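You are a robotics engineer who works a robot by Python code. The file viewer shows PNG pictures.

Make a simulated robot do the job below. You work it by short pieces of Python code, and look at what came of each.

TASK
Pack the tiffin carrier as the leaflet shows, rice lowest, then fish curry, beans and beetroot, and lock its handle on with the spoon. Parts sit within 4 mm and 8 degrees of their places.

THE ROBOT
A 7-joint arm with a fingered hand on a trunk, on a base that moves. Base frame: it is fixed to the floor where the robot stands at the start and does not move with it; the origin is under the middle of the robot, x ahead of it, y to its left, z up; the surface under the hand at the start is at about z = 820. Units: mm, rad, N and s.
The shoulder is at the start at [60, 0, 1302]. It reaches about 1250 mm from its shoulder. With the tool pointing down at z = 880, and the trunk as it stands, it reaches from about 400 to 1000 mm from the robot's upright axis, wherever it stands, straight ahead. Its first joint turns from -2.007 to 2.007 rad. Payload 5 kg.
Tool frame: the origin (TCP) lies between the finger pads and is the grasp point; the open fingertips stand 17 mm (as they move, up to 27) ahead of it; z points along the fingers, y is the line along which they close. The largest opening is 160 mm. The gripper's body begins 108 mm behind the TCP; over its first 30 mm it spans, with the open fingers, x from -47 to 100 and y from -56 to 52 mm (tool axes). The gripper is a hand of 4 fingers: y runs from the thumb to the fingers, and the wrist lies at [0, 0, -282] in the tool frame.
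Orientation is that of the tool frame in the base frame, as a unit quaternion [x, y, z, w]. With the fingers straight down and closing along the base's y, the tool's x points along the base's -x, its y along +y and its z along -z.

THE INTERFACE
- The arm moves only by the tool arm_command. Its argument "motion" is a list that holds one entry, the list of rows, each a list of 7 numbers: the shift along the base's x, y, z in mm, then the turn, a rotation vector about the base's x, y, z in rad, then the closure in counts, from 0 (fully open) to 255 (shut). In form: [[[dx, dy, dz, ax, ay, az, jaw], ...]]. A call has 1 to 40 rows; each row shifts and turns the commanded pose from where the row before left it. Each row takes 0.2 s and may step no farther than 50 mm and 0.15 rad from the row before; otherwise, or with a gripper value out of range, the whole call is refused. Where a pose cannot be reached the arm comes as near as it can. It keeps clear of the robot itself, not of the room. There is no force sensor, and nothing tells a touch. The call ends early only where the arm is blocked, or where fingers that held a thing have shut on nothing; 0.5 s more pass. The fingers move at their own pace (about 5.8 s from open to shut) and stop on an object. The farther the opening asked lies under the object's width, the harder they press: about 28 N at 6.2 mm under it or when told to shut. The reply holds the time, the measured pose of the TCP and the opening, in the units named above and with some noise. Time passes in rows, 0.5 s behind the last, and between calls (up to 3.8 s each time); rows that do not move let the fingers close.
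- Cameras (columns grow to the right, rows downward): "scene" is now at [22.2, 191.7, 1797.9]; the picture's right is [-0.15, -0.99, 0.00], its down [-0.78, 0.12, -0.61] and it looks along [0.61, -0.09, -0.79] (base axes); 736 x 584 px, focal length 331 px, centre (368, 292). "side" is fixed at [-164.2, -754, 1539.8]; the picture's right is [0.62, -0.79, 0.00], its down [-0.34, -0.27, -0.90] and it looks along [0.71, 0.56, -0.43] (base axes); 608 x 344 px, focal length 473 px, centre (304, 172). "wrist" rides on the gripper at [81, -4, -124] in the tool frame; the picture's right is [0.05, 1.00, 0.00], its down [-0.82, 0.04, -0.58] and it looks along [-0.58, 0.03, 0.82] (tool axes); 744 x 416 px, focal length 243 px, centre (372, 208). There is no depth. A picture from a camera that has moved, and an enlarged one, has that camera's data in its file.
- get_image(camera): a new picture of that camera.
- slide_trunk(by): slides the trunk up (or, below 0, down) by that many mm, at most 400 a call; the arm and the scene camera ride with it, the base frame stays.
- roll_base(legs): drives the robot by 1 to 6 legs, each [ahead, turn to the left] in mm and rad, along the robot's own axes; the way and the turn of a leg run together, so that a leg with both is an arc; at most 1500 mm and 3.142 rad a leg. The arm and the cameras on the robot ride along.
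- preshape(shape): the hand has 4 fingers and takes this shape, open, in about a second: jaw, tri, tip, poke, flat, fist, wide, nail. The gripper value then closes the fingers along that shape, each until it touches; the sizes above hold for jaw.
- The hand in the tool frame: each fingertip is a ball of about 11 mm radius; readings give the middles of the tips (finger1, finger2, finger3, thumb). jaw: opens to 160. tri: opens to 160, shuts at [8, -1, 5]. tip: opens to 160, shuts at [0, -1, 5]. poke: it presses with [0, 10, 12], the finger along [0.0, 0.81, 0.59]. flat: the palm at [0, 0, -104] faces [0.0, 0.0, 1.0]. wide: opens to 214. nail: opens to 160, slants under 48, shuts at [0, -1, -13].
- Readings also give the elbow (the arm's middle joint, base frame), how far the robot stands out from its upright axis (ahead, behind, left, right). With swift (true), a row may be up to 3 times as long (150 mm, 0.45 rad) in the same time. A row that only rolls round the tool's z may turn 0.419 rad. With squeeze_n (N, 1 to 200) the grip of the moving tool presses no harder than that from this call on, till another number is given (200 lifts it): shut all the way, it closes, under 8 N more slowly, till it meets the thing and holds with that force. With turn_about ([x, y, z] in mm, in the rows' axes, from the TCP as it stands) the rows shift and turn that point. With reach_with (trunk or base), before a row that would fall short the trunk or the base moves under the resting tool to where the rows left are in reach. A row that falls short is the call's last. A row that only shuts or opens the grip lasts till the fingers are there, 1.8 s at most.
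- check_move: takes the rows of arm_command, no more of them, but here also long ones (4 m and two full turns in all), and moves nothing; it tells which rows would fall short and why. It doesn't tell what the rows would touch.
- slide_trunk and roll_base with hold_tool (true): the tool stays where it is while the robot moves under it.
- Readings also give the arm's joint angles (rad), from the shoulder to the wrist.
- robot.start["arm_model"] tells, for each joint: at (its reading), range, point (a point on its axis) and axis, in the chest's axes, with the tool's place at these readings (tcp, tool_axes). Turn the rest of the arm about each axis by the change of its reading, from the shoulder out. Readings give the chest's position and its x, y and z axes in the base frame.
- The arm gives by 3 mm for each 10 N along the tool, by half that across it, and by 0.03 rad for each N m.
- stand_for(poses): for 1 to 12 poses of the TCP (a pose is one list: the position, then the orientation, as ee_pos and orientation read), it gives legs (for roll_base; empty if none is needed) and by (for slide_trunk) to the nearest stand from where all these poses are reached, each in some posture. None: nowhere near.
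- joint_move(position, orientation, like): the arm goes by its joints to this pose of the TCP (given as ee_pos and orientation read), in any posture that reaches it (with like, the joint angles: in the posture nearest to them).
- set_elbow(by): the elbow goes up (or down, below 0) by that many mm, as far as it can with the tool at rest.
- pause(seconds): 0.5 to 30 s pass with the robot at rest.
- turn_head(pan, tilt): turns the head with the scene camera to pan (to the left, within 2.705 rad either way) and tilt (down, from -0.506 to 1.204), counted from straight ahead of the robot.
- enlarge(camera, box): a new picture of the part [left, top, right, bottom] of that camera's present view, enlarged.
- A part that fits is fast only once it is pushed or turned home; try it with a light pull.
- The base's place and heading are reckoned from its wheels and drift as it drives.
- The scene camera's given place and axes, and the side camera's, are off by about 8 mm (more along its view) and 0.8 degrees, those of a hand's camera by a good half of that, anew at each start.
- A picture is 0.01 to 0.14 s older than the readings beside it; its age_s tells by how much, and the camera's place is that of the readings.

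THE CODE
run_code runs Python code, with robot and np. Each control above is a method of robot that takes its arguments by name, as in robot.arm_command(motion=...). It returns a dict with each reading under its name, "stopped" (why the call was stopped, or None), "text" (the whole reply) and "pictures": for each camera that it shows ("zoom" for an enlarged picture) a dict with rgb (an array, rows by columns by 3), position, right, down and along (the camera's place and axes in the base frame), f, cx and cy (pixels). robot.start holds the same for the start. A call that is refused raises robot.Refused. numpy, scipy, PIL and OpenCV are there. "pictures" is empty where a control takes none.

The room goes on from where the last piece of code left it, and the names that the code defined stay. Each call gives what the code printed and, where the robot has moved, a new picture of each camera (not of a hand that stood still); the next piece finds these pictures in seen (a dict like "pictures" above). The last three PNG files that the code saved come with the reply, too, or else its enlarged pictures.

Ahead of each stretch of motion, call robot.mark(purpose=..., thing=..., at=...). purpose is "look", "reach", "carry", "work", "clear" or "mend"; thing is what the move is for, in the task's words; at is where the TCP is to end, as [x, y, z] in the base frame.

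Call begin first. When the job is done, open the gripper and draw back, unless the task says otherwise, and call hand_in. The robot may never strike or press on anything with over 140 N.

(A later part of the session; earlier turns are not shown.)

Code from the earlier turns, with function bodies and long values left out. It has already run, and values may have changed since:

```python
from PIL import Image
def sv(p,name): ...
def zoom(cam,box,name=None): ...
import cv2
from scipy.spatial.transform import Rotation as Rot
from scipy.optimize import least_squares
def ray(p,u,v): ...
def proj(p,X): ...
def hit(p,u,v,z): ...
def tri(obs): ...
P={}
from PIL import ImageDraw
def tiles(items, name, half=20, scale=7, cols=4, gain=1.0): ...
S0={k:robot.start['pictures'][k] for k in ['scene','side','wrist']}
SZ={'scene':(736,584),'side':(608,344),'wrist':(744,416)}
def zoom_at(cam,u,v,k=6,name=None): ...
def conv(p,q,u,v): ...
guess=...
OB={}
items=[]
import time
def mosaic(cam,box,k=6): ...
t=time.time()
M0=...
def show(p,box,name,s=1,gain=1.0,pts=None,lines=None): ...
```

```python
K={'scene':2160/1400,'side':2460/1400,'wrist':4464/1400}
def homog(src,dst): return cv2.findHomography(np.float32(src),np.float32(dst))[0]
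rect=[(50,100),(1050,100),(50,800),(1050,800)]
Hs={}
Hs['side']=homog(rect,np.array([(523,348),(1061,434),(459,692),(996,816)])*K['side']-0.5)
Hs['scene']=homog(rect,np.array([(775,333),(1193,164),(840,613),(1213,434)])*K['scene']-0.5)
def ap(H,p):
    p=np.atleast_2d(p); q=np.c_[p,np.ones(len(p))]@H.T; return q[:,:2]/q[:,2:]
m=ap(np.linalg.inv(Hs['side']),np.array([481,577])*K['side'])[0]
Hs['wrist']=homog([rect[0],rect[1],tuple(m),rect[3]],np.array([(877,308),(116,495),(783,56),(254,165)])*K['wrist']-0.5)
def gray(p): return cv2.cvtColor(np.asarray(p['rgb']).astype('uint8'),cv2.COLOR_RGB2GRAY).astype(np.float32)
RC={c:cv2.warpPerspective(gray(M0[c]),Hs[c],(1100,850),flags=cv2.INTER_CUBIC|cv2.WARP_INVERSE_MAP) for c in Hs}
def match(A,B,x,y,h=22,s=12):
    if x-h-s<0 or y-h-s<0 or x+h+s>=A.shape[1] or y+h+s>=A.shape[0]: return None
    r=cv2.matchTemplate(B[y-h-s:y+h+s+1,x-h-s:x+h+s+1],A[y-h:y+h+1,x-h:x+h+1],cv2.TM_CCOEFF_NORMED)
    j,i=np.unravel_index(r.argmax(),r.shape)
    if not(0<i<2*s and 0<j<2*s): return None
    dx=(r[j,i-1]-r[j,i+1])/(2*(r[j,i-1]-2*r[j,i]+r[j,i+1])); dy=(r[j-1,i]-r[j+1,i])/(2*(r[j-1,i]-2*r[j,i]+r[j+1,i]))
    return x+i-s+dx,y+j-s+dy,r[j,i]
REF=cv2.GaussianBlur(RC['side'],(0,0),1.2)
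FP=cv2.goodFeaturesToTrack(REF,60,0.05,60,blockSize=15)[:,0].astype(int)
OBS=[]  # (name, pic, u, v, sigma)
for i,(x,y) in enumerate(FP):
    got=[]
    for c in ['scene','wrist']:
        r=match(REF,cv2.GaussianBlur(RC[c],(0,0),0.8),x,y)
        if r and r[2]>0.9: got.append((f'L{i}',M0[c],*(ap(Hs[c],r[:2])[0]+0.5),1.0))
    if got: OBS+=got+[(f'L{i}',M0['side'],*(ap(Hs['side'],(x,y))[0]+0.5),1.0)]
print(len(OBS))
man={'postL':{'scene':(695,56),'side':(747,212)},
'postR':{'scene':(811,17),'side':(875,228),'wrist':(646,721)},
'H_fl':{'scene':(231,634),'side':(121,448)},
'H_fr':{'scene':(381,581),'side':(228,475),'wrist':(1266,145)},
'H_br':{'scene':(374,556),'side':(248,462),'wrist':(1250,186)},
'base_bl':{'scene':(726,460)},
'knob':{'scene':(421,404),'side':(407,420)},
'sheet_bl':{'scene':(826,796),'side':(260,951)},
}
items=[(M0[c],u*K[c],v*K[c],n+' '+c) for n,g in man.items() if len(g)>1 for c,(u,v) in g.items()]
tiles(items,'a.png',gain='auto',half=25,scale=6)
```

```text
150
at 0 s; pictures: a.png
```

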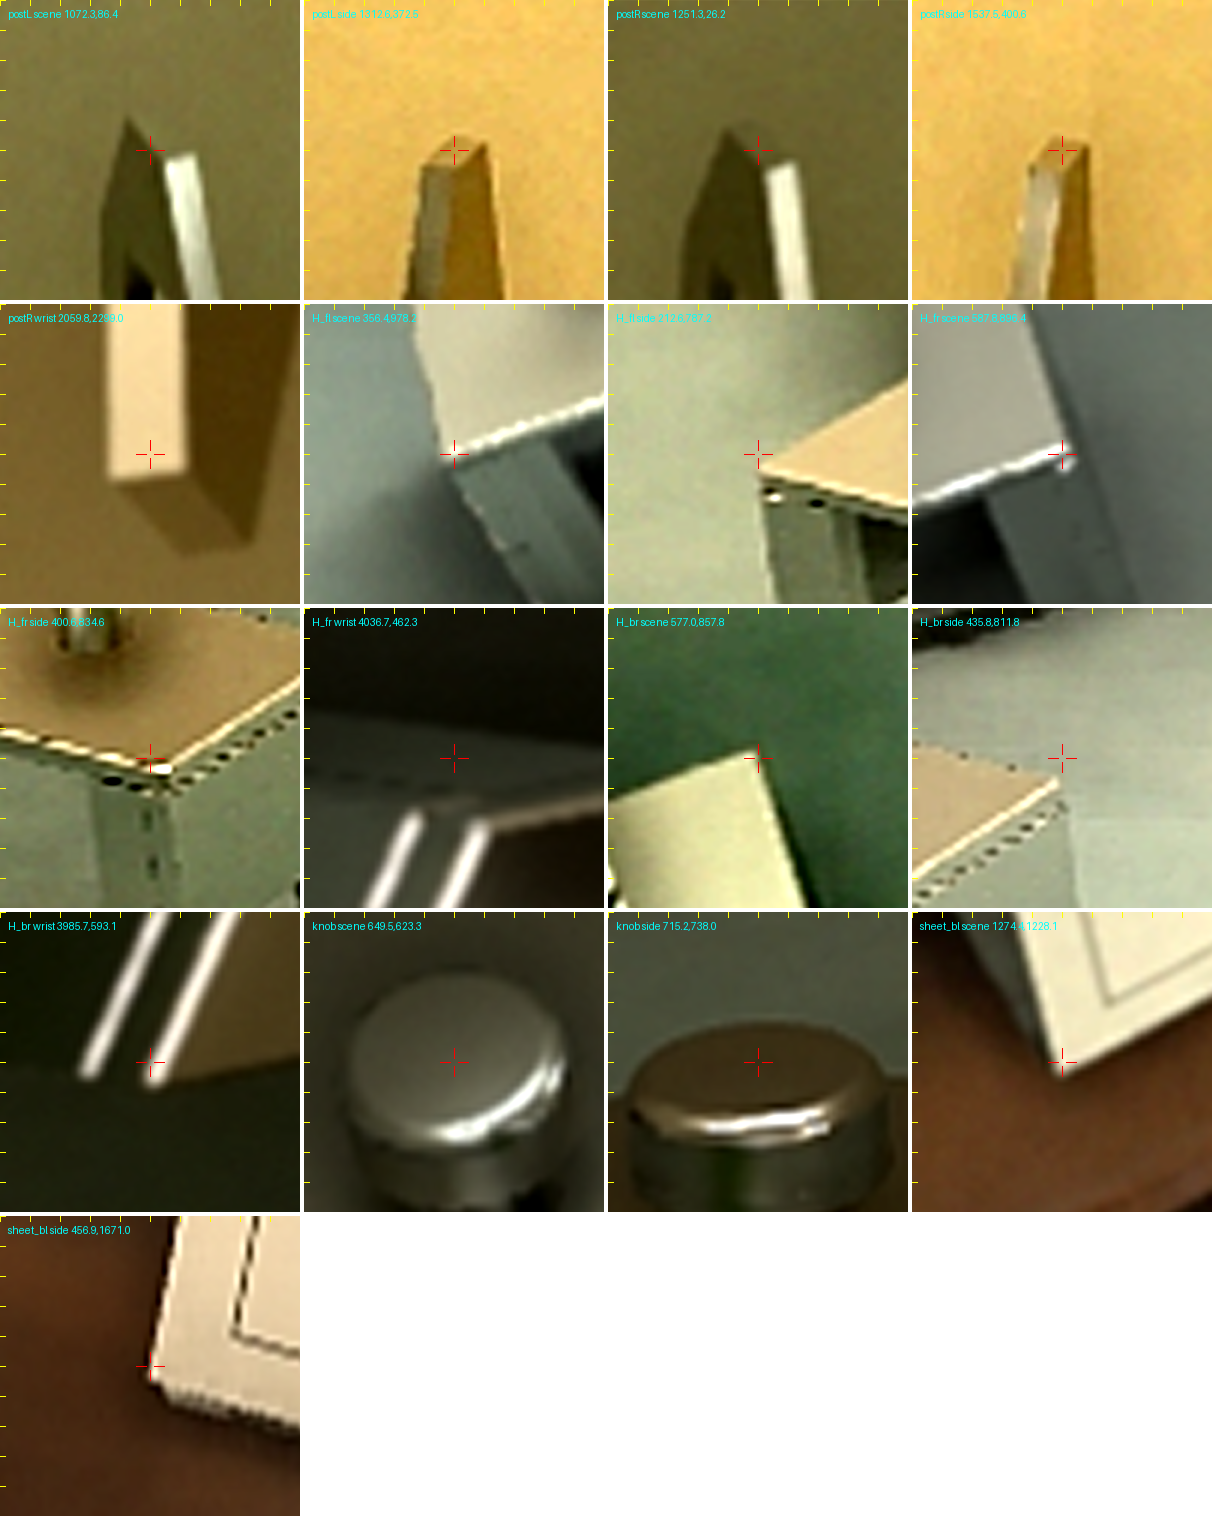

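```python
man={'postL':{'scene':(1074.1,83.9),'side':(1312.9,373.0)},
'postR':{'scene':(1251.5,25.2),'side':(1537.2,401.5),'wrist':(2065.1,2308.8)},
'H_fl':{'scene':(354.6,979.4),'side':(212.4,790.4)},
'H_fr':{'scene':(589.5,895.2),'side':(403.1,836.9),'wrist':(4041.0,472.6)},
'H_br':{'scene':(576.7,856.5),'side':(435.8,815.8),'wrist':(3985.7,597.4)},
'knob':{'scene':(649.7,622.1),'side':(715.0,740.2)},
'sheet_bl':{'scene':(1274.1,1230.6),'side':(456.9,1673.3)}}
for n,g in man.items():
    for c,(u,v) in g.items(): OBS.append((n,M0[c],u,v,1.0))
for c in M0: M0[c]['shot']=c+'0'
CAL={c:np.zeros(6) for c in SZ}; SHOT={}
def camRT(p):
    A=np.stack([p['right'],p['down'],p['along']],1); U,_,V=np.linalg.svd(A); return U@V,np.array(p['position'],float)
def fix(p,cal=None,shot=None):
    cal=CAL if cal is None else cal; shot=SHOT if shot is None else shot
    p=p.get('raw',p)
    A,t=camRT(p); c=cal[p['cam']]+shot.get(p.get('shot'),0)
    t=t+A@c[:3]; A=A@Rot.from_rotvec(c[3:]/1000).as_matrix()
    q=dict(p); q.update(position=t,right=A[:,0],down=A[:,1],along=A[:,2],raw=p); return q
LEVEL=[('postL','postR'),('H_fl','H_fr'),('H_fr','H_br')]
def bundle(verbose=True):
    global PTS
    names=sorted({o[0] for o in OBS if sum(1 for q in OBS if q[0]==o[0])>1}); ni={n:i for i,n in enumerate(names)}
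    obs=[o for o in OBS if o[0] in ni]
    pics={}
    for o in obs: pics.setdefault(id(o[1]),[o[1],[]])[1].append(o)
    shots=sorted({p['shot'] for p,_ in pics.values() if p['cam']!='side'})
    X0=np.array([tri([(fix(o[1]),o[2],o[3]) for o in obs if o[0]==n])[0] for n in names])
    cams=list(SZ); ns=len(shots)
    pri={'scene':np.array([5,5,9,9,9,9.]),'side':np.array([5,5,9,9,9,9.]),'wrist':np.array([3,3,5,5,5,5.])}
    G=[(p,np.array([ni[o[0]] for o in os]),np.array([o[2:4] for o in os]),np.array([o[4] for o in os])) for p,os in pics.values()]
    def unpack(x): return {c:x[6*i:6*i+6] for i,c in enumerate(cams)},{s:x[18+6*i:24+6*i] for i,s in enumerate(shots)},x[18+6*ns:].reshape(-1,3)
    def res(x):
        cal,sh,X=unpack(x); r=[]
        for p,ii,uv,sg in G: r.append(((proj(fix(p,cal,sh),X[ii])-uv)/sg[:,None]).ravel())
        r+=[cal[c]/pri[c] for c in cams]+[sh[s]/(np.array([.3,.3,.3,1,1,1]) if s.startswith('wrist') else np.array([.5,.5,.5,1,1,1])) for s in shots]
        r.append(np.array([(X[ni[a],2]-X[ni[b],2])/0.2 for a,b in LEVEL if a in ni and b in ni]))
        return np.concatenate(r)
    x0=np.concatenate([CAL[c] for c in cams]+[SHOT.get(s,np.zeros(6)) for s in shots]+[X0.ravel()])
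    s=least_squares(res,x0,loss='soft_l1',f_scale=2.0)
    cal,sh,X=unpack(s.x); CAL.update(cal); SHOT.update(sh); PTS={n:X[ni[n]] for n in names}
    sd=np.sqrt(np.diag(np.linalg.inv(s.jac.T@s.jac))); sc,_,sX=unpack(sd)
    if verbose:
        for c in cams: print(c,CAL[c].round(1),'+-',sc[c].round(1))
        for k in shots: print(' ',k,SHOT[k].round(1))
        for p,ii,uv,sg in G:
            e=np.linalg.norm(proj(fix(p),X[ii])-uv,axis=1); print(p['shot'],len(ii),'rms',np.sqrt((e**2).mean()).round(2),'max',names[ii[e.argmax()]],e.max().round(1))
        for n in names:
            if not(n[0]=='L' and n[1:].isdigit()): print(n,PTS[n].round(1),sX[ni[n]].round(1))
bundle()
LP=np.array([PTS[n] for n in PTS if n[0]=='L' and n[1:].isdigit()]); c=LP.mean(0); U,S,V=np.linalg.svd(LP-c); print('planarity',np.std((LP-c)@V[2]),V[2])
def hitplane(p,u,v,c,n):
    o,d=ray(p,u,v); return o+d*((c-o)@n)/(d@n)
Lc,Ln=c,V[2]
LEAF=np.array([hitplane(fix(M0['side']),u*K['side'],v*K['side'],Lc,Ln) for u,v in [(521,308),(1082,392),(1007,830),(447,700)]]);print(LEAF)
```

```text
scene [  2.3  -4.4  -2.9 -12.7  -0.3   2.6] +- [3.4 3.3 5.7 3.7 3.3 3.4]
side [ -1.2   2.6   0.9   2.5  -5.9 -15.3] +- [3.7 3.8 7.  3.3 3.2 3.4]
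wrist [ 0.8 -0.4  0.2 -1.7 -3.6  0.2] +- [2.6 2.6 4.1 3.5 3.1 3.4]
  scene0 [ 0.  -0.  -0.  -0.1 -0.   0. ]
  wrist0 [ 0.  -0.   0.  -0.1 -0.1  0. ]
scene0 57 rms 17.02 max sheet_bl 128.5
wrist0 52 rms 0.07 max postR 0.3
side0 58 rms 0.29 max sheet_bl 1.8
H_br [610.5 387.4 855.9] [4.2 4.5 5.4]
H_fl [553.4 502.3 855.9] [4.2 5.2 5.4]
H_fr [584.7 380.5 855.9] [4.1 4.5 5.4]
knob [765.8 344.7 855.8] [4.8 4.5 5.6]
postL [ 930.7   62.1 1087.4] [5.1 3.5 4.7]
postR [ 967.3  -48.1 1087.4] [5.2 3.4 4.7]
sheet_bl [337.5  43.1 679.2] [3.9 3.4 6. ]
planarity 0.03344650639288357 [ 0.82   0.28  -0.499]
[[ 643.505   59.631 1084.077]
 [ 778.919 -337.819 1083.996]
 [ 637.792 -385.688  825.082]
 [ 502.101   11.272  824.432]]
at 0 s; pictures: none, as the robot has not moved
```

```python
OBS=[o for o in OBS if o[0]!='sheet_bl']
bundle()
show(M0['scene'],[650,680,950,950],'a.png',s=4,gain=1.3)
show(M0['side'],[450,770,750,1010],'b.png',s=4,gain=1.3)
show(M0['wrist'],[3100,300,3900,900],'c.png',s=1.5,gain=1.3)
```

```text
scene [  2.2  -3.2  -2.1 -11.4  -0.    2.6] +- [3.4 3.3 5.7 3.7 3.3 3.4]
side [ -1.3   1.9   0.3   1.9  -5.6 -14.7] +- [3.7 3.7 7.  3.3 3.2 3.4]
wrist [ 0.7 -0.2  0.4 -1.7 -3.2  0.1] +- [2.6 2.6 4.1 3.5 3.1 3.4]
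  scene0 [ 0.  -0.  -0.  -0.1 -0.   0. ]
  wrist0 [ 0.  -0.   0.  -0.1 -0.1  0. ]
scene0 56 rms 0.12 max H_fr 0.4
wrist0 52 rms 0.05 max H_br 0.2
side0 57 rms 0.11 max H_fl 0.4
H_br [610.6 387.  856.2] [4.1 4.5 5.4]
H_fl [553.4 501.7 856.2] [4.2 5.2 5.4]
H_fr [584.8 380.1 856.2] [4.1 4.5 5.4]
knob [766.1 344.4 855.8] [4.7 4.5 5.6]
postL [ 931.2   61.9 1087.2] [5.1 3.5 4.6]
postR [ 968.1  -48.1 1087.1] [5.2 3.4 4.6]
at 0 s; pictures: a.png, b.png, c.png
```

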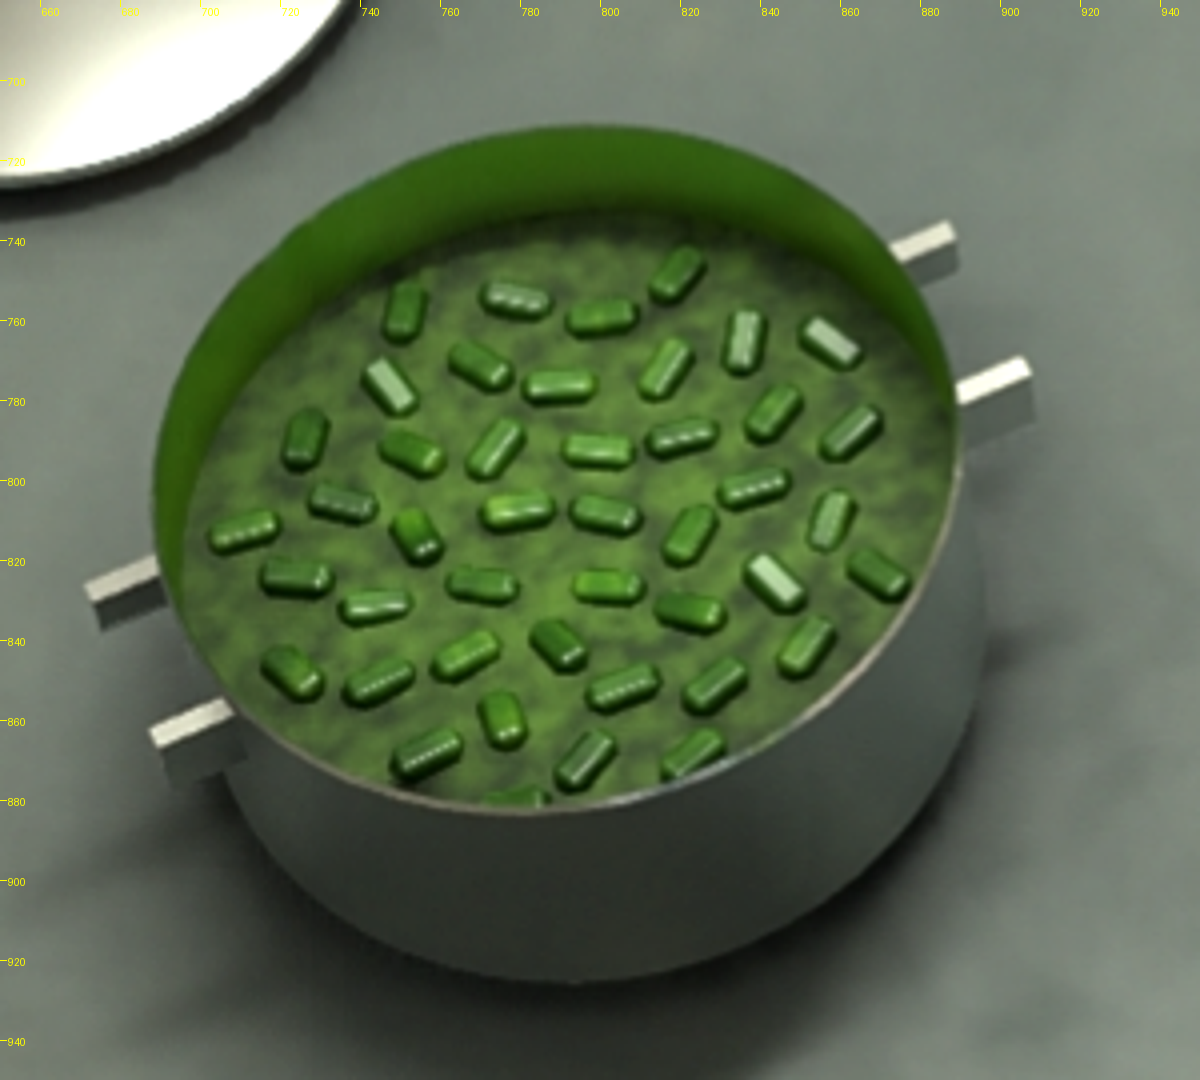

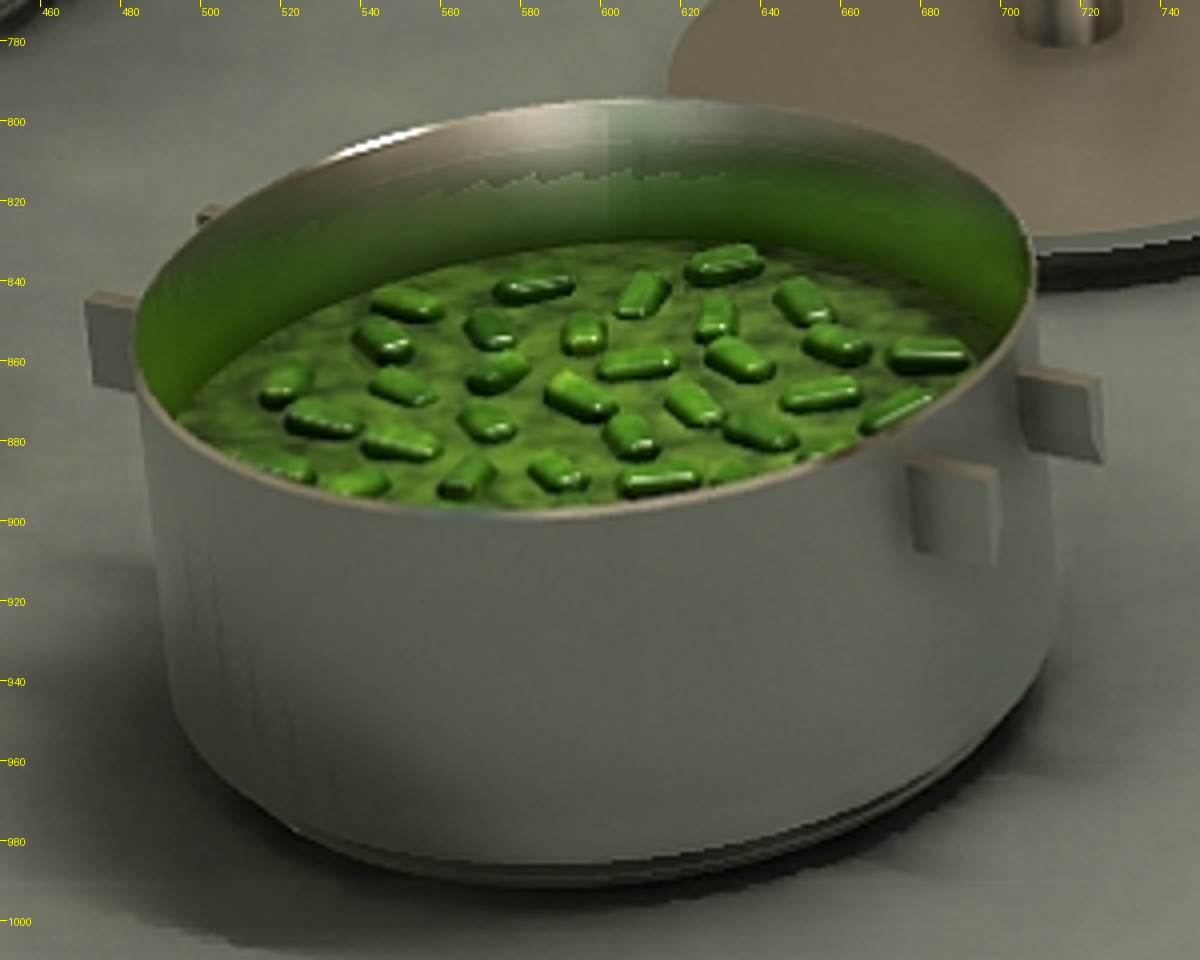

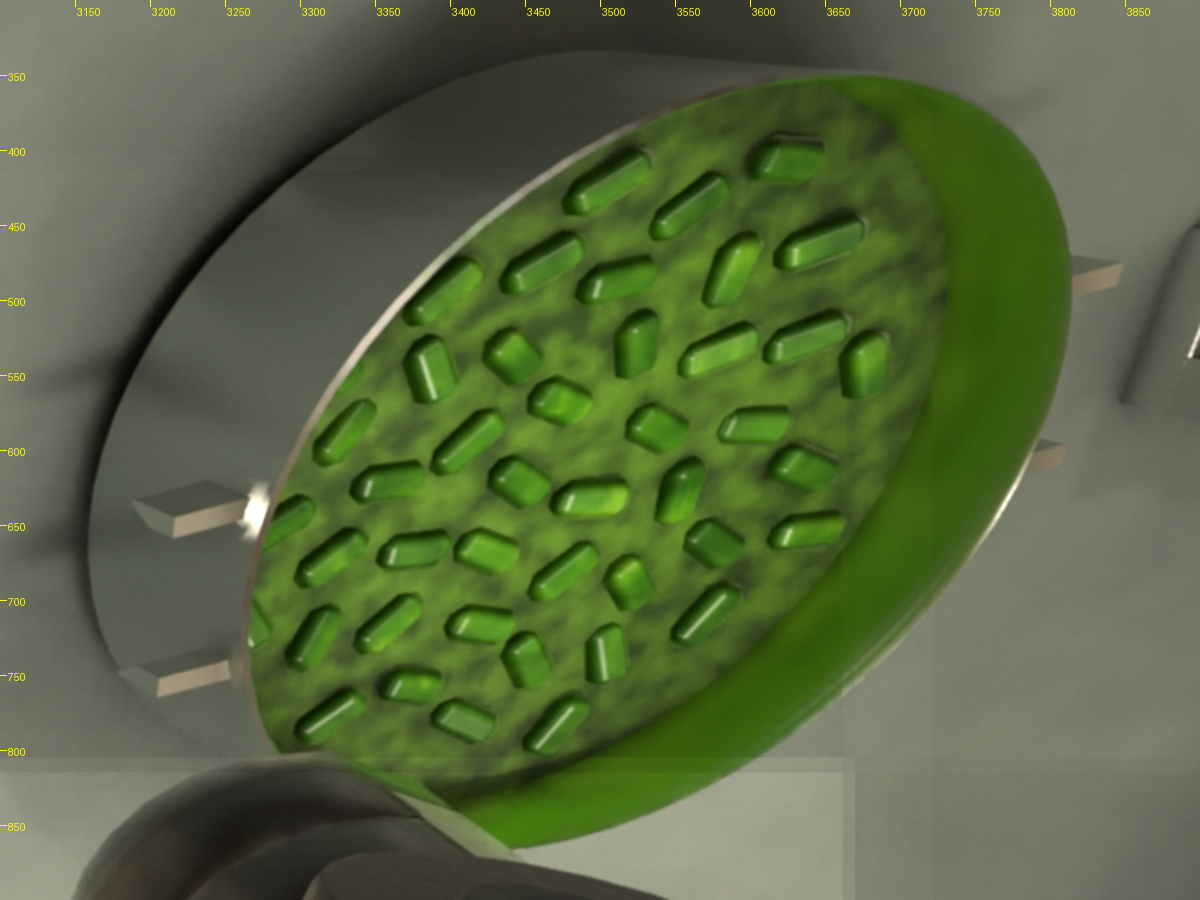

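```python
def un(box,s,pts): return np.array(pts,float)/s+np.array(box[:2])
def fitcircle(sets,x0,fixr=None,fixz=None):
    def res(x):
        r=[]
        for p,uv in sets:
            for u,v in uv:
                X=hit(p,u,v,x[2]); r.append(np.hypot(X[0]-x[0],X[1]-x[1])-x[3])
        if fixr: r.append((x[3]-fixr)*30)
        if fixz: r.append((x[2]-fixz)*30)
        return r
    s=least_squares(res,x0); return s.x,np.std(s.fun).round(2)
F={c:fix(M0[c]) for c in M0}
bs=[650,680];bi=[450,770];bw=[3100,300]
RIM={}
RIM['beans']=[(M0['scene'],un(bs,4,[(600,123),(400,165),(250,285),(152,500),(200,670),(350,785),(520,816),(720,772),(880,655),(963,440),(900,265),(760,155)])),
(M0['side'],un(bi,4,[(620,97),(400,131),(230,203),(133,345),(200,448),(400,511),(550,520),(800,474),(960,392),(1036,270),(960,165),(800,111)])),
(M0['wrist'],un(bw,1.5,[(850,74),(1000,130),(1072,290),(1020,480),(860,682),(650,808),(246,640),(320,405),(500,205),(700,97)]))]
print(fitcircle([(fix(p),uv) for p,uv in RIM['beans']],[640,260,875,54]))
for n,a,b,c in [('near lug tip inner top',(1023,356),(997,467),(174,538)),('near lug tip outer top',(1031,372),(988,474),(175,517)),('near lug tip outer bot',(1035,422),(993,565),(133,501)),('far lug inner top',(956,236),(1093,381),(158,678)),('far lug outer top',(948,220),(1101,375),(157,698))]:
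    print(n,tri([(F['scene'],*un(bs,4,a)),(F['side'],*un(bi,4,b)),(F['wrist'],*un(bw,1.5,c))]))
for a in [(85,588),(91,604),(150,732),(157,749)]: print(hit(F['scene'],*un(bs,4,a),870))
```

```text
(array([619.926, 267.86 , 875.135,  55.396]), np.float64(0.68))
near lug tip inner top (array([630.003, 203.569, 869.9  ]), [0.1, 0.1, 0.1])
near lug tip outer top (array([627.164, 202.442, 870.204]), [0.3, 0.3, 0.3])
near lug tip outer bot (array([627.437, 203.016, 857.21 ]), [0.3, 0.3, 0.2])
far lug inner top (array([651.383, 210.53 , 870.175]), [0.4, 0.5, 0.4])
far lug outer top (array([654.298, 211.725, 869.79 ]), [0.0, 0.1, 0.1])
[612.463 333.212 870.   ]
[609.795 332.472 870.   ]
[588.486 325.17  870.   ]
[585.709 324.323 870.   ]
at 0 s; pictures: none, as the robot has not moved
```

```python
T0=np.array(robot.start['ee_pos']); R0=Rot.from_quat(robot.start['orientation']).as_matrix()
MH=mosaic('side',[215,0,316,165]); MH['shot']='side0'
MHs=mosaic('scene',[360,150,470,290]); MHs['shot']='scene0'
def boxl(x0,x1,y0,y1,z): return np.array([(x0,y0,z),(x1,y0,z),(x1,y1,z),(x0,y1,z),(x0,y0,z)],float)
def circ(r,z,c=(0,0),n=73): t=np.linspace(0,2*np.pi,n); return np.c_[c[0]+r*np.cos(t),c[1]+r*np.sin(t),np.full(n,z)]
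ls=[boxl(-47,47,-56,52,-118),circ(32,-167),np.array([(0,0,0),(0,0,-282)])]
pts=np.array(robot.start['fingertips']+[[81,-4,-124],[0,0,-282]])
for m,n in [(MH,'a.png'),(MHs,'b.png')]:
    f=fix(m); h,w=m['rgb'].shape[:2]
    show(m,[0,0,w,h],n,s=1.6,gain=1.6,pts=proj(f,pts@R0.T+T0),lines=[proj(f,l@R0.T+T0) for l in ls])
```

```text
at 0 s; pictures: a.png, b.png
```

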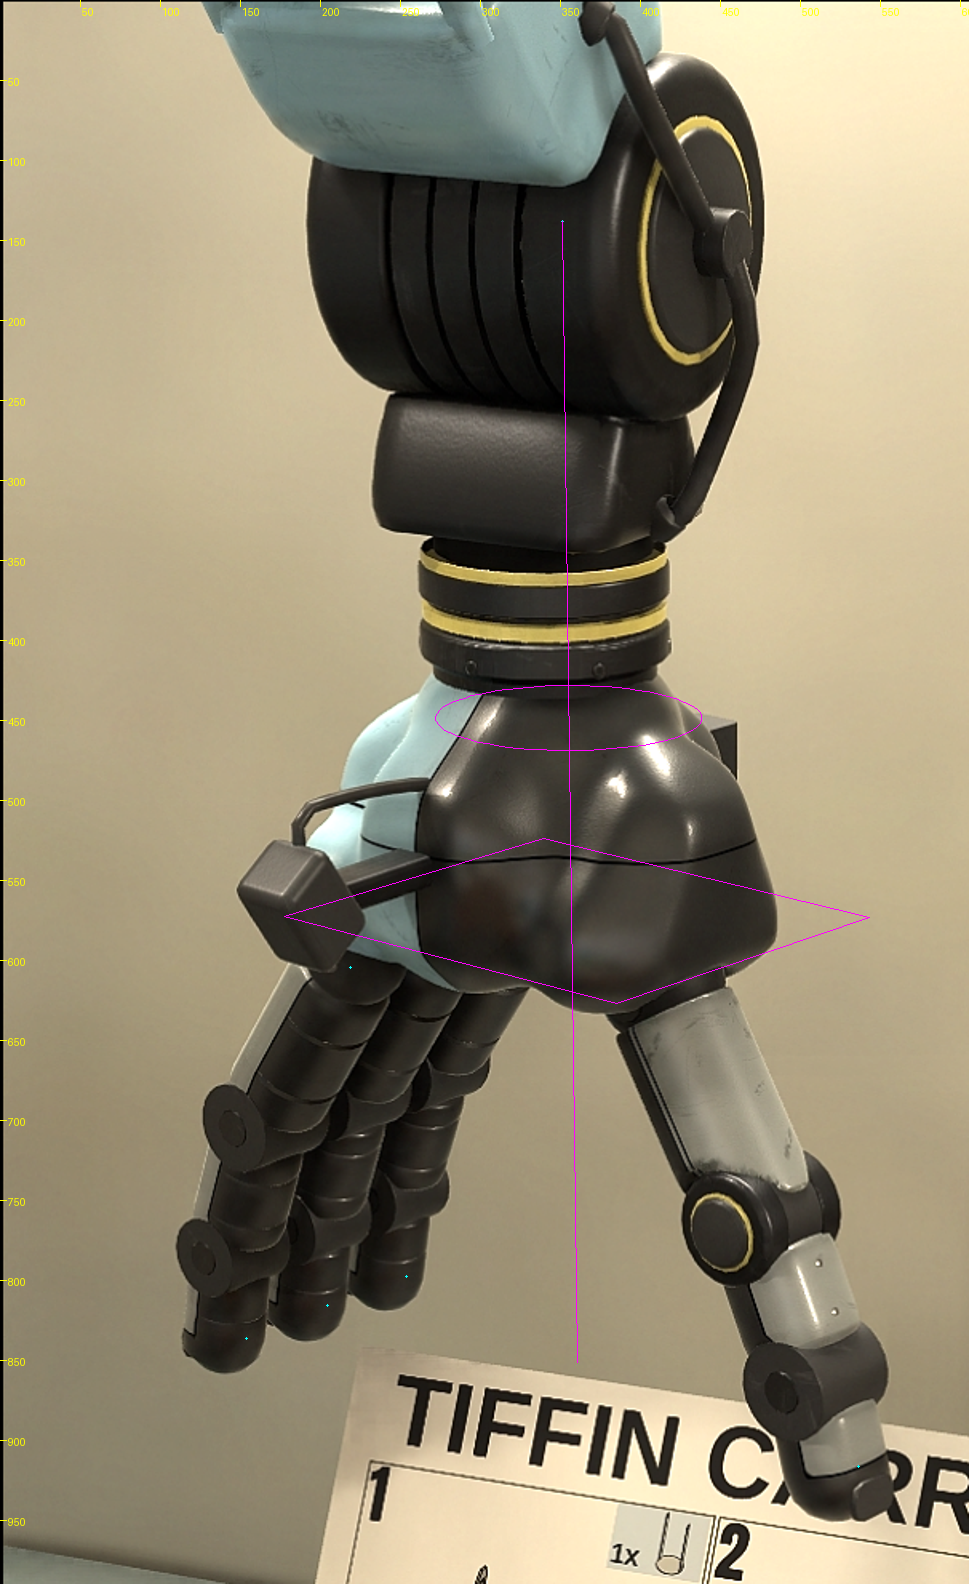

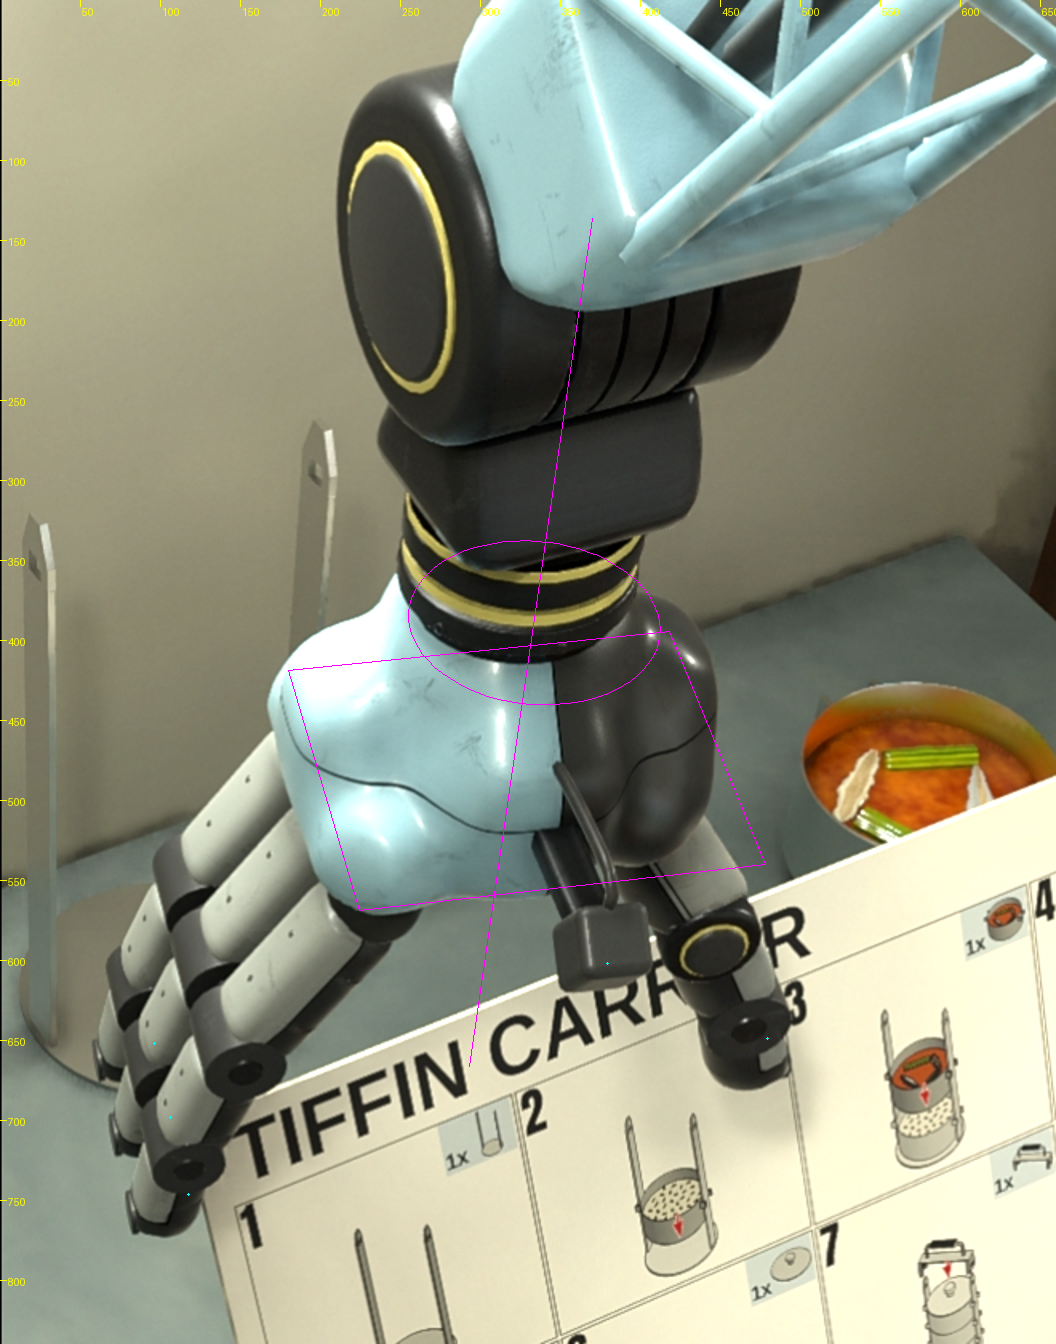

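```python
KNOWN=[] # (X, pic, u, v, sigma)
def bundle(verbose=True):
    global PTS
    from collections import Counter
    cnt=Counter(o[0] for o in OBS)
    names=sorted(n for n in cnt if cnt[n]>1); ni={n:i for i,n in enumerate(names)}
    obs=[o for o in OBS if o[0] in ni]
    pics={}
    for o in obs: pics.setdefault(id(o[1]),[o[1],[]])[1].append(o)
    shots=sorted({p['shot'] for p,_ in pics.values() if p['cam']!='side'})
    X0=np.array([tri([(fix(o[1]),o[2],o[3]) for o in obs if o[0]==n])[0] for n in names])
    cams=list(SZ); ns=len(shots)
    pri={'scene':np.array([6,6,10,12,12,12.]),'side':np.array([6,6,10,12,12,12.]),'wrist':np.array([3.5,3.5,6,7,7,7.])}
    G=[(p,np.array([ni[o[0]] for o in os]),np.array([o[2:4] for o in os]),np.array([o[4] for o in os])) for p,os in pics.values()]
    def unpack(x): return {c:x[6*i:6*i+6] for i,c in enumerate(cams)},{s:x[18+6*i:24+6*i] for i,s in enumerate(shots)},x[18+6*ns:].reshape(-1,3)
    def res(x):
        cal,sh,X=unpack(x); r=[]
        for p,ii,uv,sg in G: r.append(((proj(fix(p,cal,sh),X[ii])-uv)/sg[:,None]).ravel())
        r+=[cal[c]/pri[c] for c in cams]+[sh[s]/SHSIG.get(s,np.array([.3,.3,.3,1.5,1.5,1.5])) for s in shots]
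        r.append(np.array([(X[ni[a],2]-X[ni[b],2])/0.2 for a,b in LEVEL if a in ni and b in ni]))
        for Xk,p,u,v,sg in KNOWN: r.append((proj(fix(p,cal,sh),Xk)[0]-(u,v))/np.array(sg))
        return np.concatenate(r)
    x0=np.concatenate([CAL[c] for c in cams]+[SHOT.get(s,np.zeros(6)) for s in shots]+[X0.ravel()])
    s=least_squares(res,x0,loss='soft_l1',f_scale=2.0)
    cal,sh,X=unpack(s.x); CAL.update(cal); SHOT.update(sh); PTS={n:X[ni[n]] for n in names}
    sd=np.sqrt(np.diag(np.linalg.inv(s.jac.T@s.jac))); sc,_,sX=unpack(sd)
    if verbose:
        for c in cams: print(c,CAL[c].round(1),'+-',sc[c].round(1))
        for k in shots: print(' ',k,SHOT[k].round(1))
        for p,ii,uv,sg in G:
            e=np.linalg.norm(proj(fix(p),X[ii])-uv,axis=1); print(p['shot'],len(ii),'rms',np.sqrt((e**2).mean()).round(2),'max',names[ii[e.argmax()]],e.max().round(1))
        for Xk,p,u,v,sg in KNOWN: print('known',p['shot'],(proj(fix(p),Xk)[0]-(u,v)).round(1),end='; ')
        print()
        for n in names:
            if not(n[0] in 'LQ' and n[1:].isdigit()): print(n,PTS[n].round(1),sX[ni[n]].round(1))
SHSIG={}
rs=[robot.get_image(camera='side') for i in range(3)]
print([ (r.get('ee_pos'),r.get('orientation'),r.get('fingertips')) for r in rs], rs[0]['text'])
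ft=np.array(robot.start['fingertips'])@R0.T+T0
items=[(MH,u/1.6,v/1.6,'f') for u,v in [(225,1334),(306,1302),(386,1272),(832,1474)]]+[(MHs,u/1.6,v/1.6,'f') for u,v in [(163,1203),(747,1047)]]
tiles(items,'a.png',half=40,scale=4,gain=2.5,cols=3)
show(M0['wrist'],[2800,700,3700,1700],'b.png',s=1,gain=2.5,pts=proj(fix(M0['wrist']),ft))
show(M0['wrist'],[950,900,1650,1700],'c.png',s=1,gain=2.5,pts=proj(fix(M0['wrist']),ft))
```

```text
[(None, None, None), (None, None, None), (None, None, None)] taken
at 0 s; pictures: a.png, b.png, c.png
```

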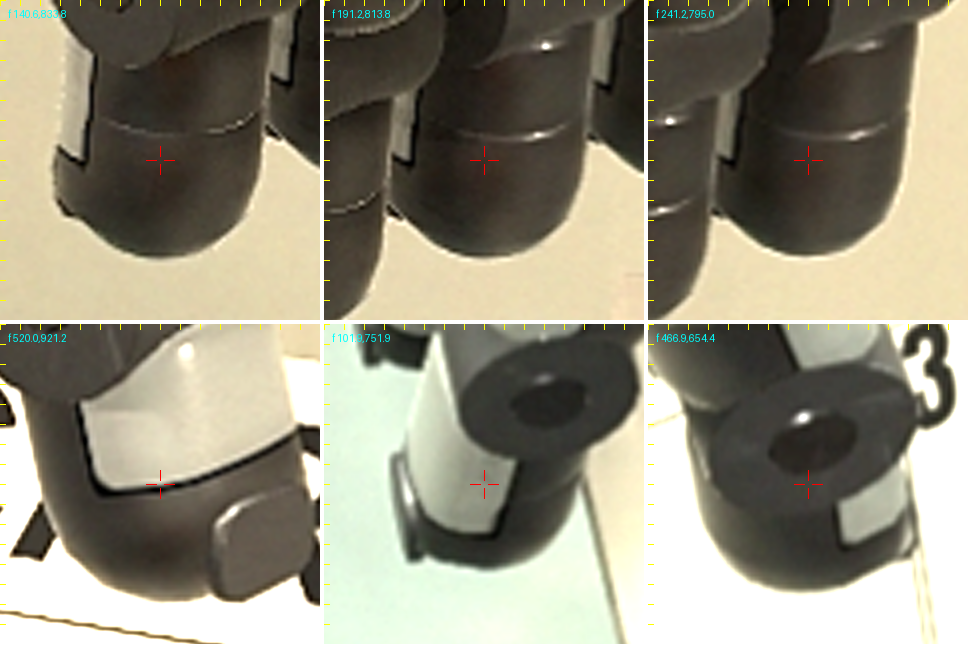

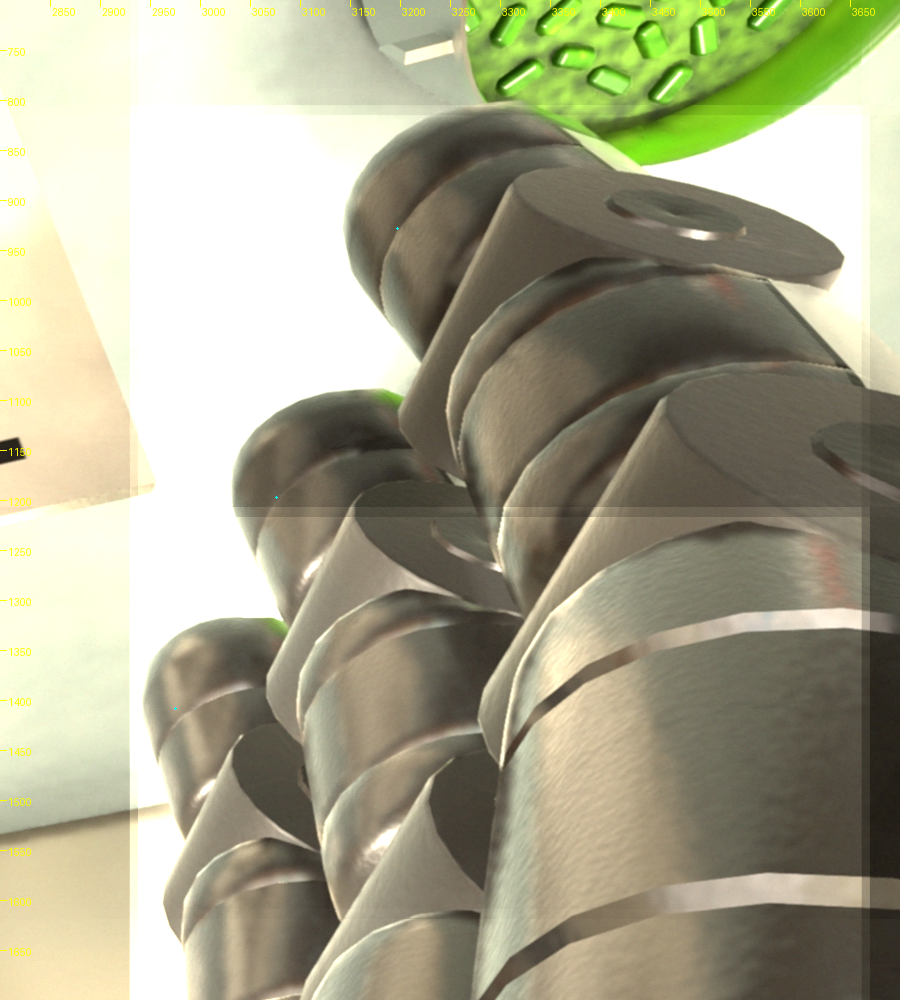

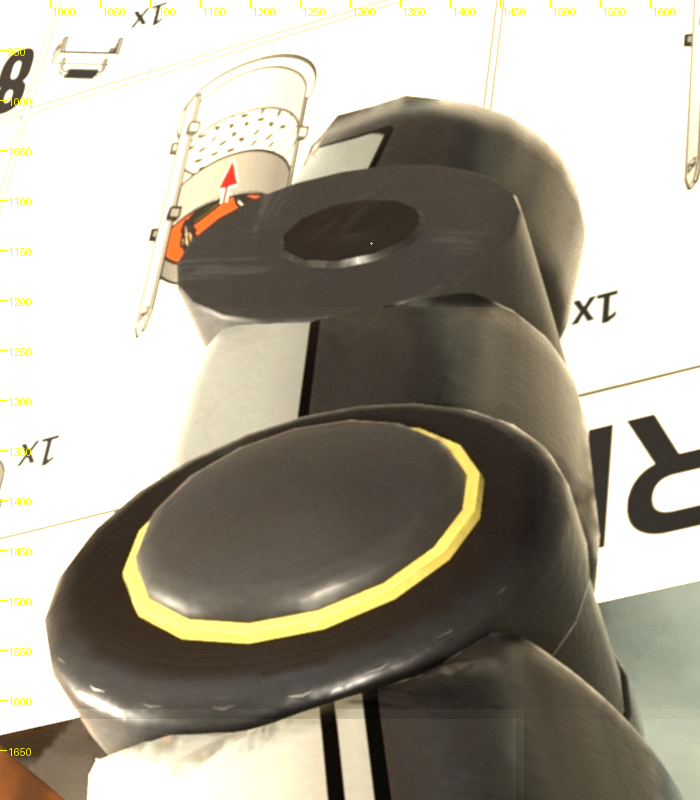

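```python
def ballcenter(p,uv):
    D=np.array([ray(p,u,v)[1] for u,v in uv]); return D
def ballpix(p,uv,X,r):
    D=np.array([ray(p,u,v)[1] for u,v in uv]); ang=np.arcsin(r/np.linalg.norm(X-fix(p)['position']))
    s=least_squares(lambda x:(np.arccos(D@ray(p,*x)[1])-ang)*p['f'],np.mean(uv,0)+np.array([40,50])); return s.x,s.fun
sil=[[(3145,935),(3160,880),(3200,836),(3260,808)],[(3033,1195),(3045,1150),(3080,1113),(3130,1092)],[(2944,1400),(2955,1362),(2990,1329),(3030,1318)],[(1360,995),(1440,1012),(1500,1058),(1532,1130),(1290,1012)]]
for it in range(2):
    KNOWN=[]
    for i in range(4):
        c,e=ballpix(M0['wrist'],sil[i],ft[i],[10.3,10.3,10.3,12.2][i]); 
        if it: print(c,e)
        KNOWN.append((ft[i],M0['wrist'],*c,8))
    for i,(u,v) in enumerate([(141,833),(191.2,813.6),(241,795),(521,920.5)]): KNOWN.append((ft[i],MH,u,v,2))
    KNOWN+=[(ft[0],MHs,103,749,2),(ft[3],MHs,466.5,652,2)]
    bundle(verbose=it==1)
for m,n in [(MH,'a.png'),(MHs,'b.png')]:
    f=fix(m); h,w=m['rgb'].shape[:2]
    show(m,[0,0,w,h],n,s=1.6,gain=1.6,pts=proj(f,pts@R0.T+T0),lines=[proj(f,l@R0.T+T0) for l in ls])
```

```text
[3274.818  918.559] [ 0.361 -0.306 -0.228  0.344]
[3144.985 1189.191] [ 0.7   -0.439 -0.703  0.798]
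[3041.59  1405.255] [ 0.04  -0.141  0.182 -0.092]
[1389.35  1116.669] [ 0.413 -3.793 -2.168  7.43   6.26 ]
scene [ 4.8 -2.7  2.  -8.8  4.6 -1.2] +- [3.1 3.4 3.4 3.8 3.4 3.2]
side [  2.4  -0.8  -0.5  -0.5  -3.4 -20.1] +- [3.5 3.8 4.3 3.2 2.9 3.2]
wrist [-5.3  0.9  0.7 -2.5 -8.1 -3.7] +- [0.7 0.7 0.6 3.6 3.3 3.2]
  scene0 [ 0.  -0.   0.  -0.1  0.1 -0. ]
  wrist0 [-0.   0.   0.  -0.1 -0.3 -0.2]
scene0 56 rms 0.15 max H_fr 0.5
wrist0 52 rms 0.05 max H_fr 0.1
side0 57 rms 0.18 max H_fl 1.0
known wrist0 [ 0.9 -0.3]; known wrist0 [0.1 0.1]; known wrist0 [-5.1 -3.2]; known wrist0 [ 0.2 11.4]; known side0 [-0.4  0.7]; known side0 [ 0.2 -0. ]; known side0 [-0.1  0.4]; known side0 [ 0.9 -4. ]; known scene0 [0.3 1.7]; known scene0 [0.3 2.3]; 
H_br [612.1 377.6 855. ] [1.4 1.8 1.7]
H_fl [554.6 491.6 855. ] [1.7 2.4 1.8]
H_fr [586.4 370.7 855. ] [1.4 1.8 1.7]
knob [767.  335.1 855.5] [1.8 1.8 1.9]
postL [ 931.1   54.8 1088.4] [1.7 1.  1.3]
postR [ 968.7  -54.7 1088.4] [1.8 1.  1.3]
at 0 s; pictures: a.png, b.png
```

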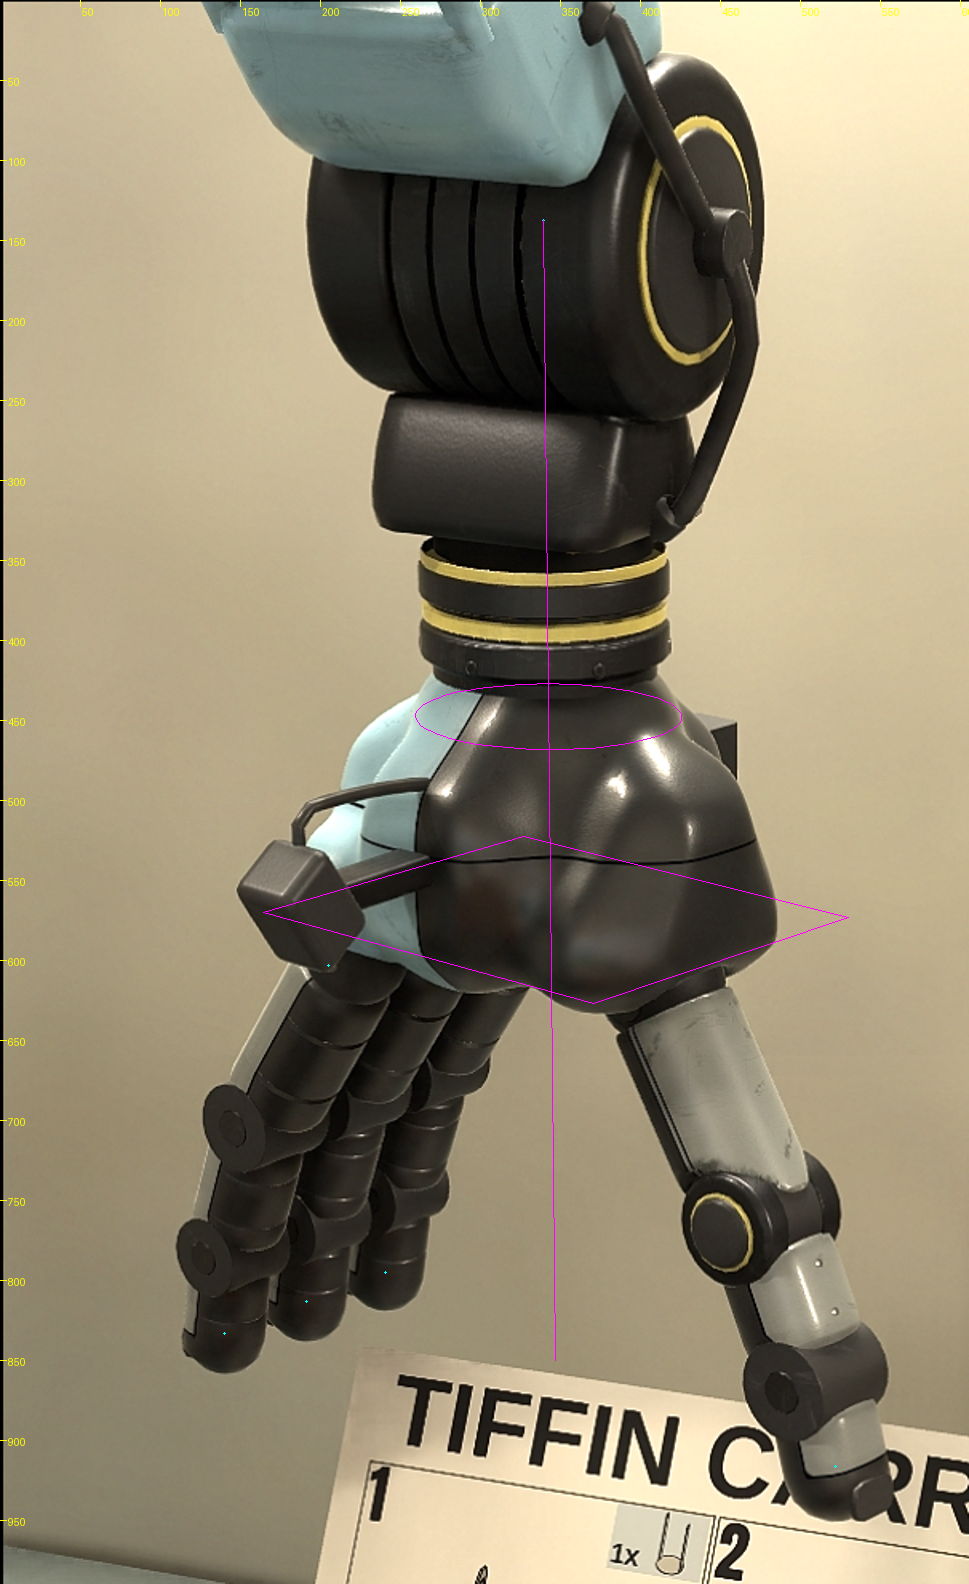

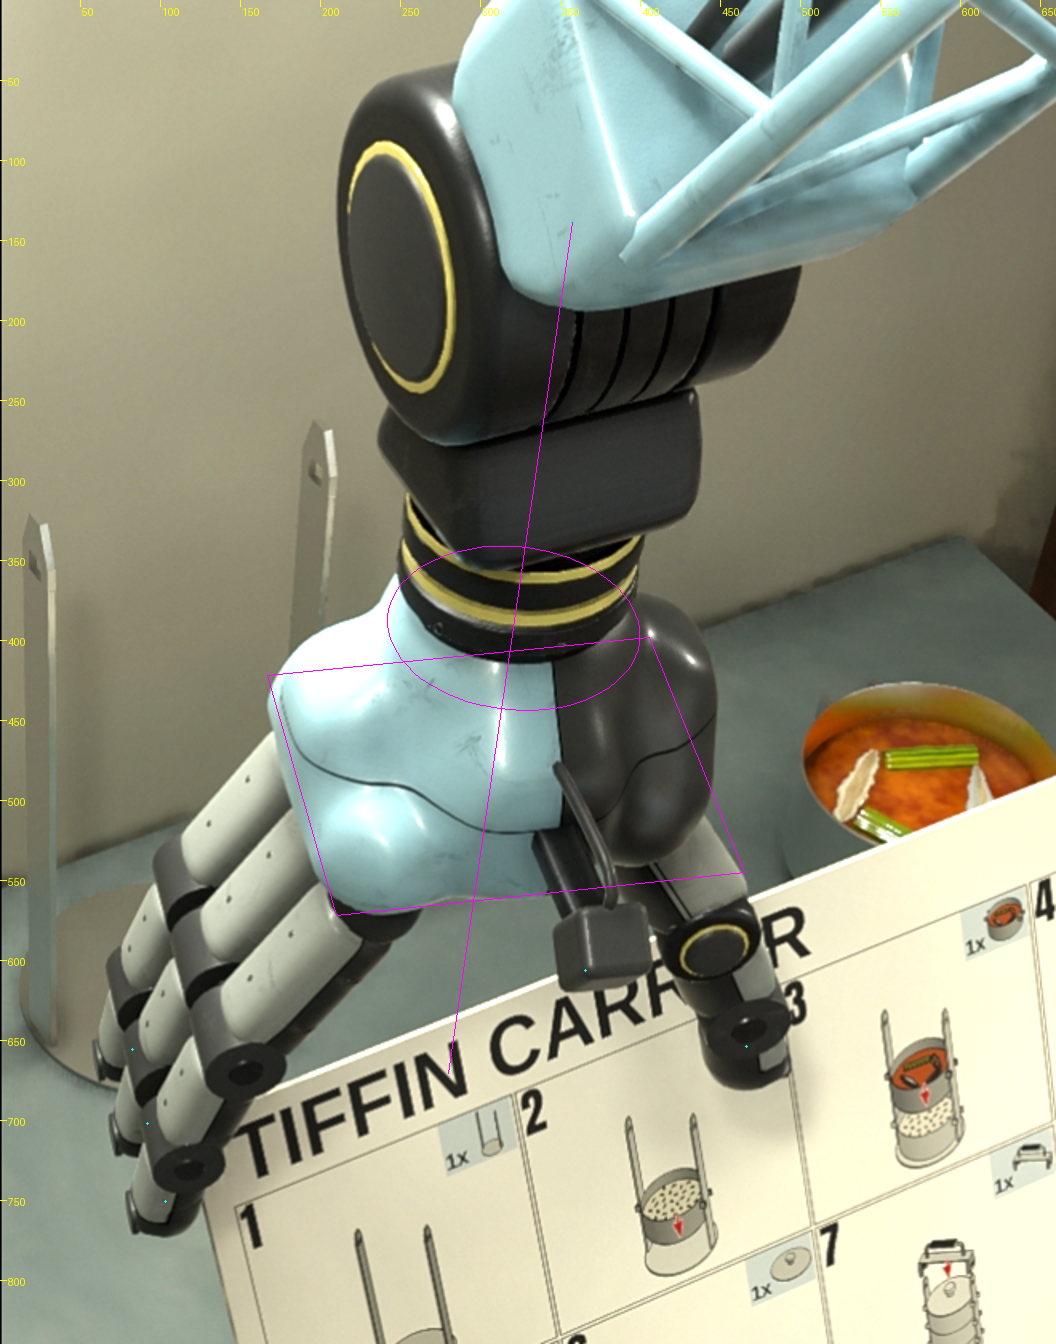

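```python
F={c:fix(M0[c]) for c in M0}
print(fitcircle([(fix(p),uv) for p,uv in RIM['beans']],[640,260,875,54]))
for n,a,b,c in [('near lug tip inner top',(1023,356),(997,467),(174,538)),('near lug tip outer top',(1031,372),(988,474),(175,517)),('near lug tip outer bot',(1035,422),(993,565),(133,501)),('far lug inner top',(956,236),(1093,381),(158,678)),('far lug outer top',(948,220),(1101,375),(157,698))]:
    print(n,tri([(F['scene'],*un(bs,4,a)),(F['side'],*un(bi,4,b)),(F['wrist'],*un(bw,1.5,c))]))
k=K
print('TBR',tri([(F['scene'],1071*k['scene'],62*k['scene']),(F['side'],1346*k['side'],539*k['side'])]))
print('TBL',tri([(F['scene'],34*k['scene'],443*k['scene']),(F['side'],216*k['side'],348*k['side'])]))
print('TFL',hit(F['scene'],182*k['scene'],1019*k['scene'],822),'TFR',hit(F['side'],1350*k['side'],972*k['side'],822))
print('leaf base',hit(F['scene'],726*k['scene'],460*k['scene'],825),hit(F['side'],1049*k['side'],679*k['side'],825))
show(M0['side'],[1880,1200,2280,1540],'a.png',s=3,gain=1.3)
show(M0['side'],[1860,870,2180,1130],'b.png',s=4,gain=1.5)
show(M0['scene'],[1520,160,2100,640],'c.png',s=2.4,gain=1.5)
```

```text
(array([621.322, 258.843, 874.865,  55.119]), np.float64(0.63))
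near lug tip inner top (array([631.427, 194.761, 870.019]), [0.1, 0.2, 0.1])
near lug tip outer top (array([628.596, 193.639, 870.324]), [0.3, 0.3, 0.3])
near lug tip outer bot (array([628.885, 194.128, 857.367]), [0.3, 0.3, 0.2])
far lug inner top (array([652.739, 201.704, 870.291]), [0.4, 0.5, 0.4])
far lug outer top (array([655.645, 202.893, 869.905]), [0.0, 0.1, 0.2])
TBR (array([1188.345, -432.956,  825.257]), [0.8, 0.8])
TBL (array([805.251, 696.943, 817.768]), [1.0, 1.0])
TFL [277.257 514.763 822.   ] TFR [ 665.3   -613.901  822.   ]
leaf base [683.269  65.295 825.   ] [ 820.877 -330.376  825.   ]
at 0 s; pictures: a.png, b.png, c.png
```

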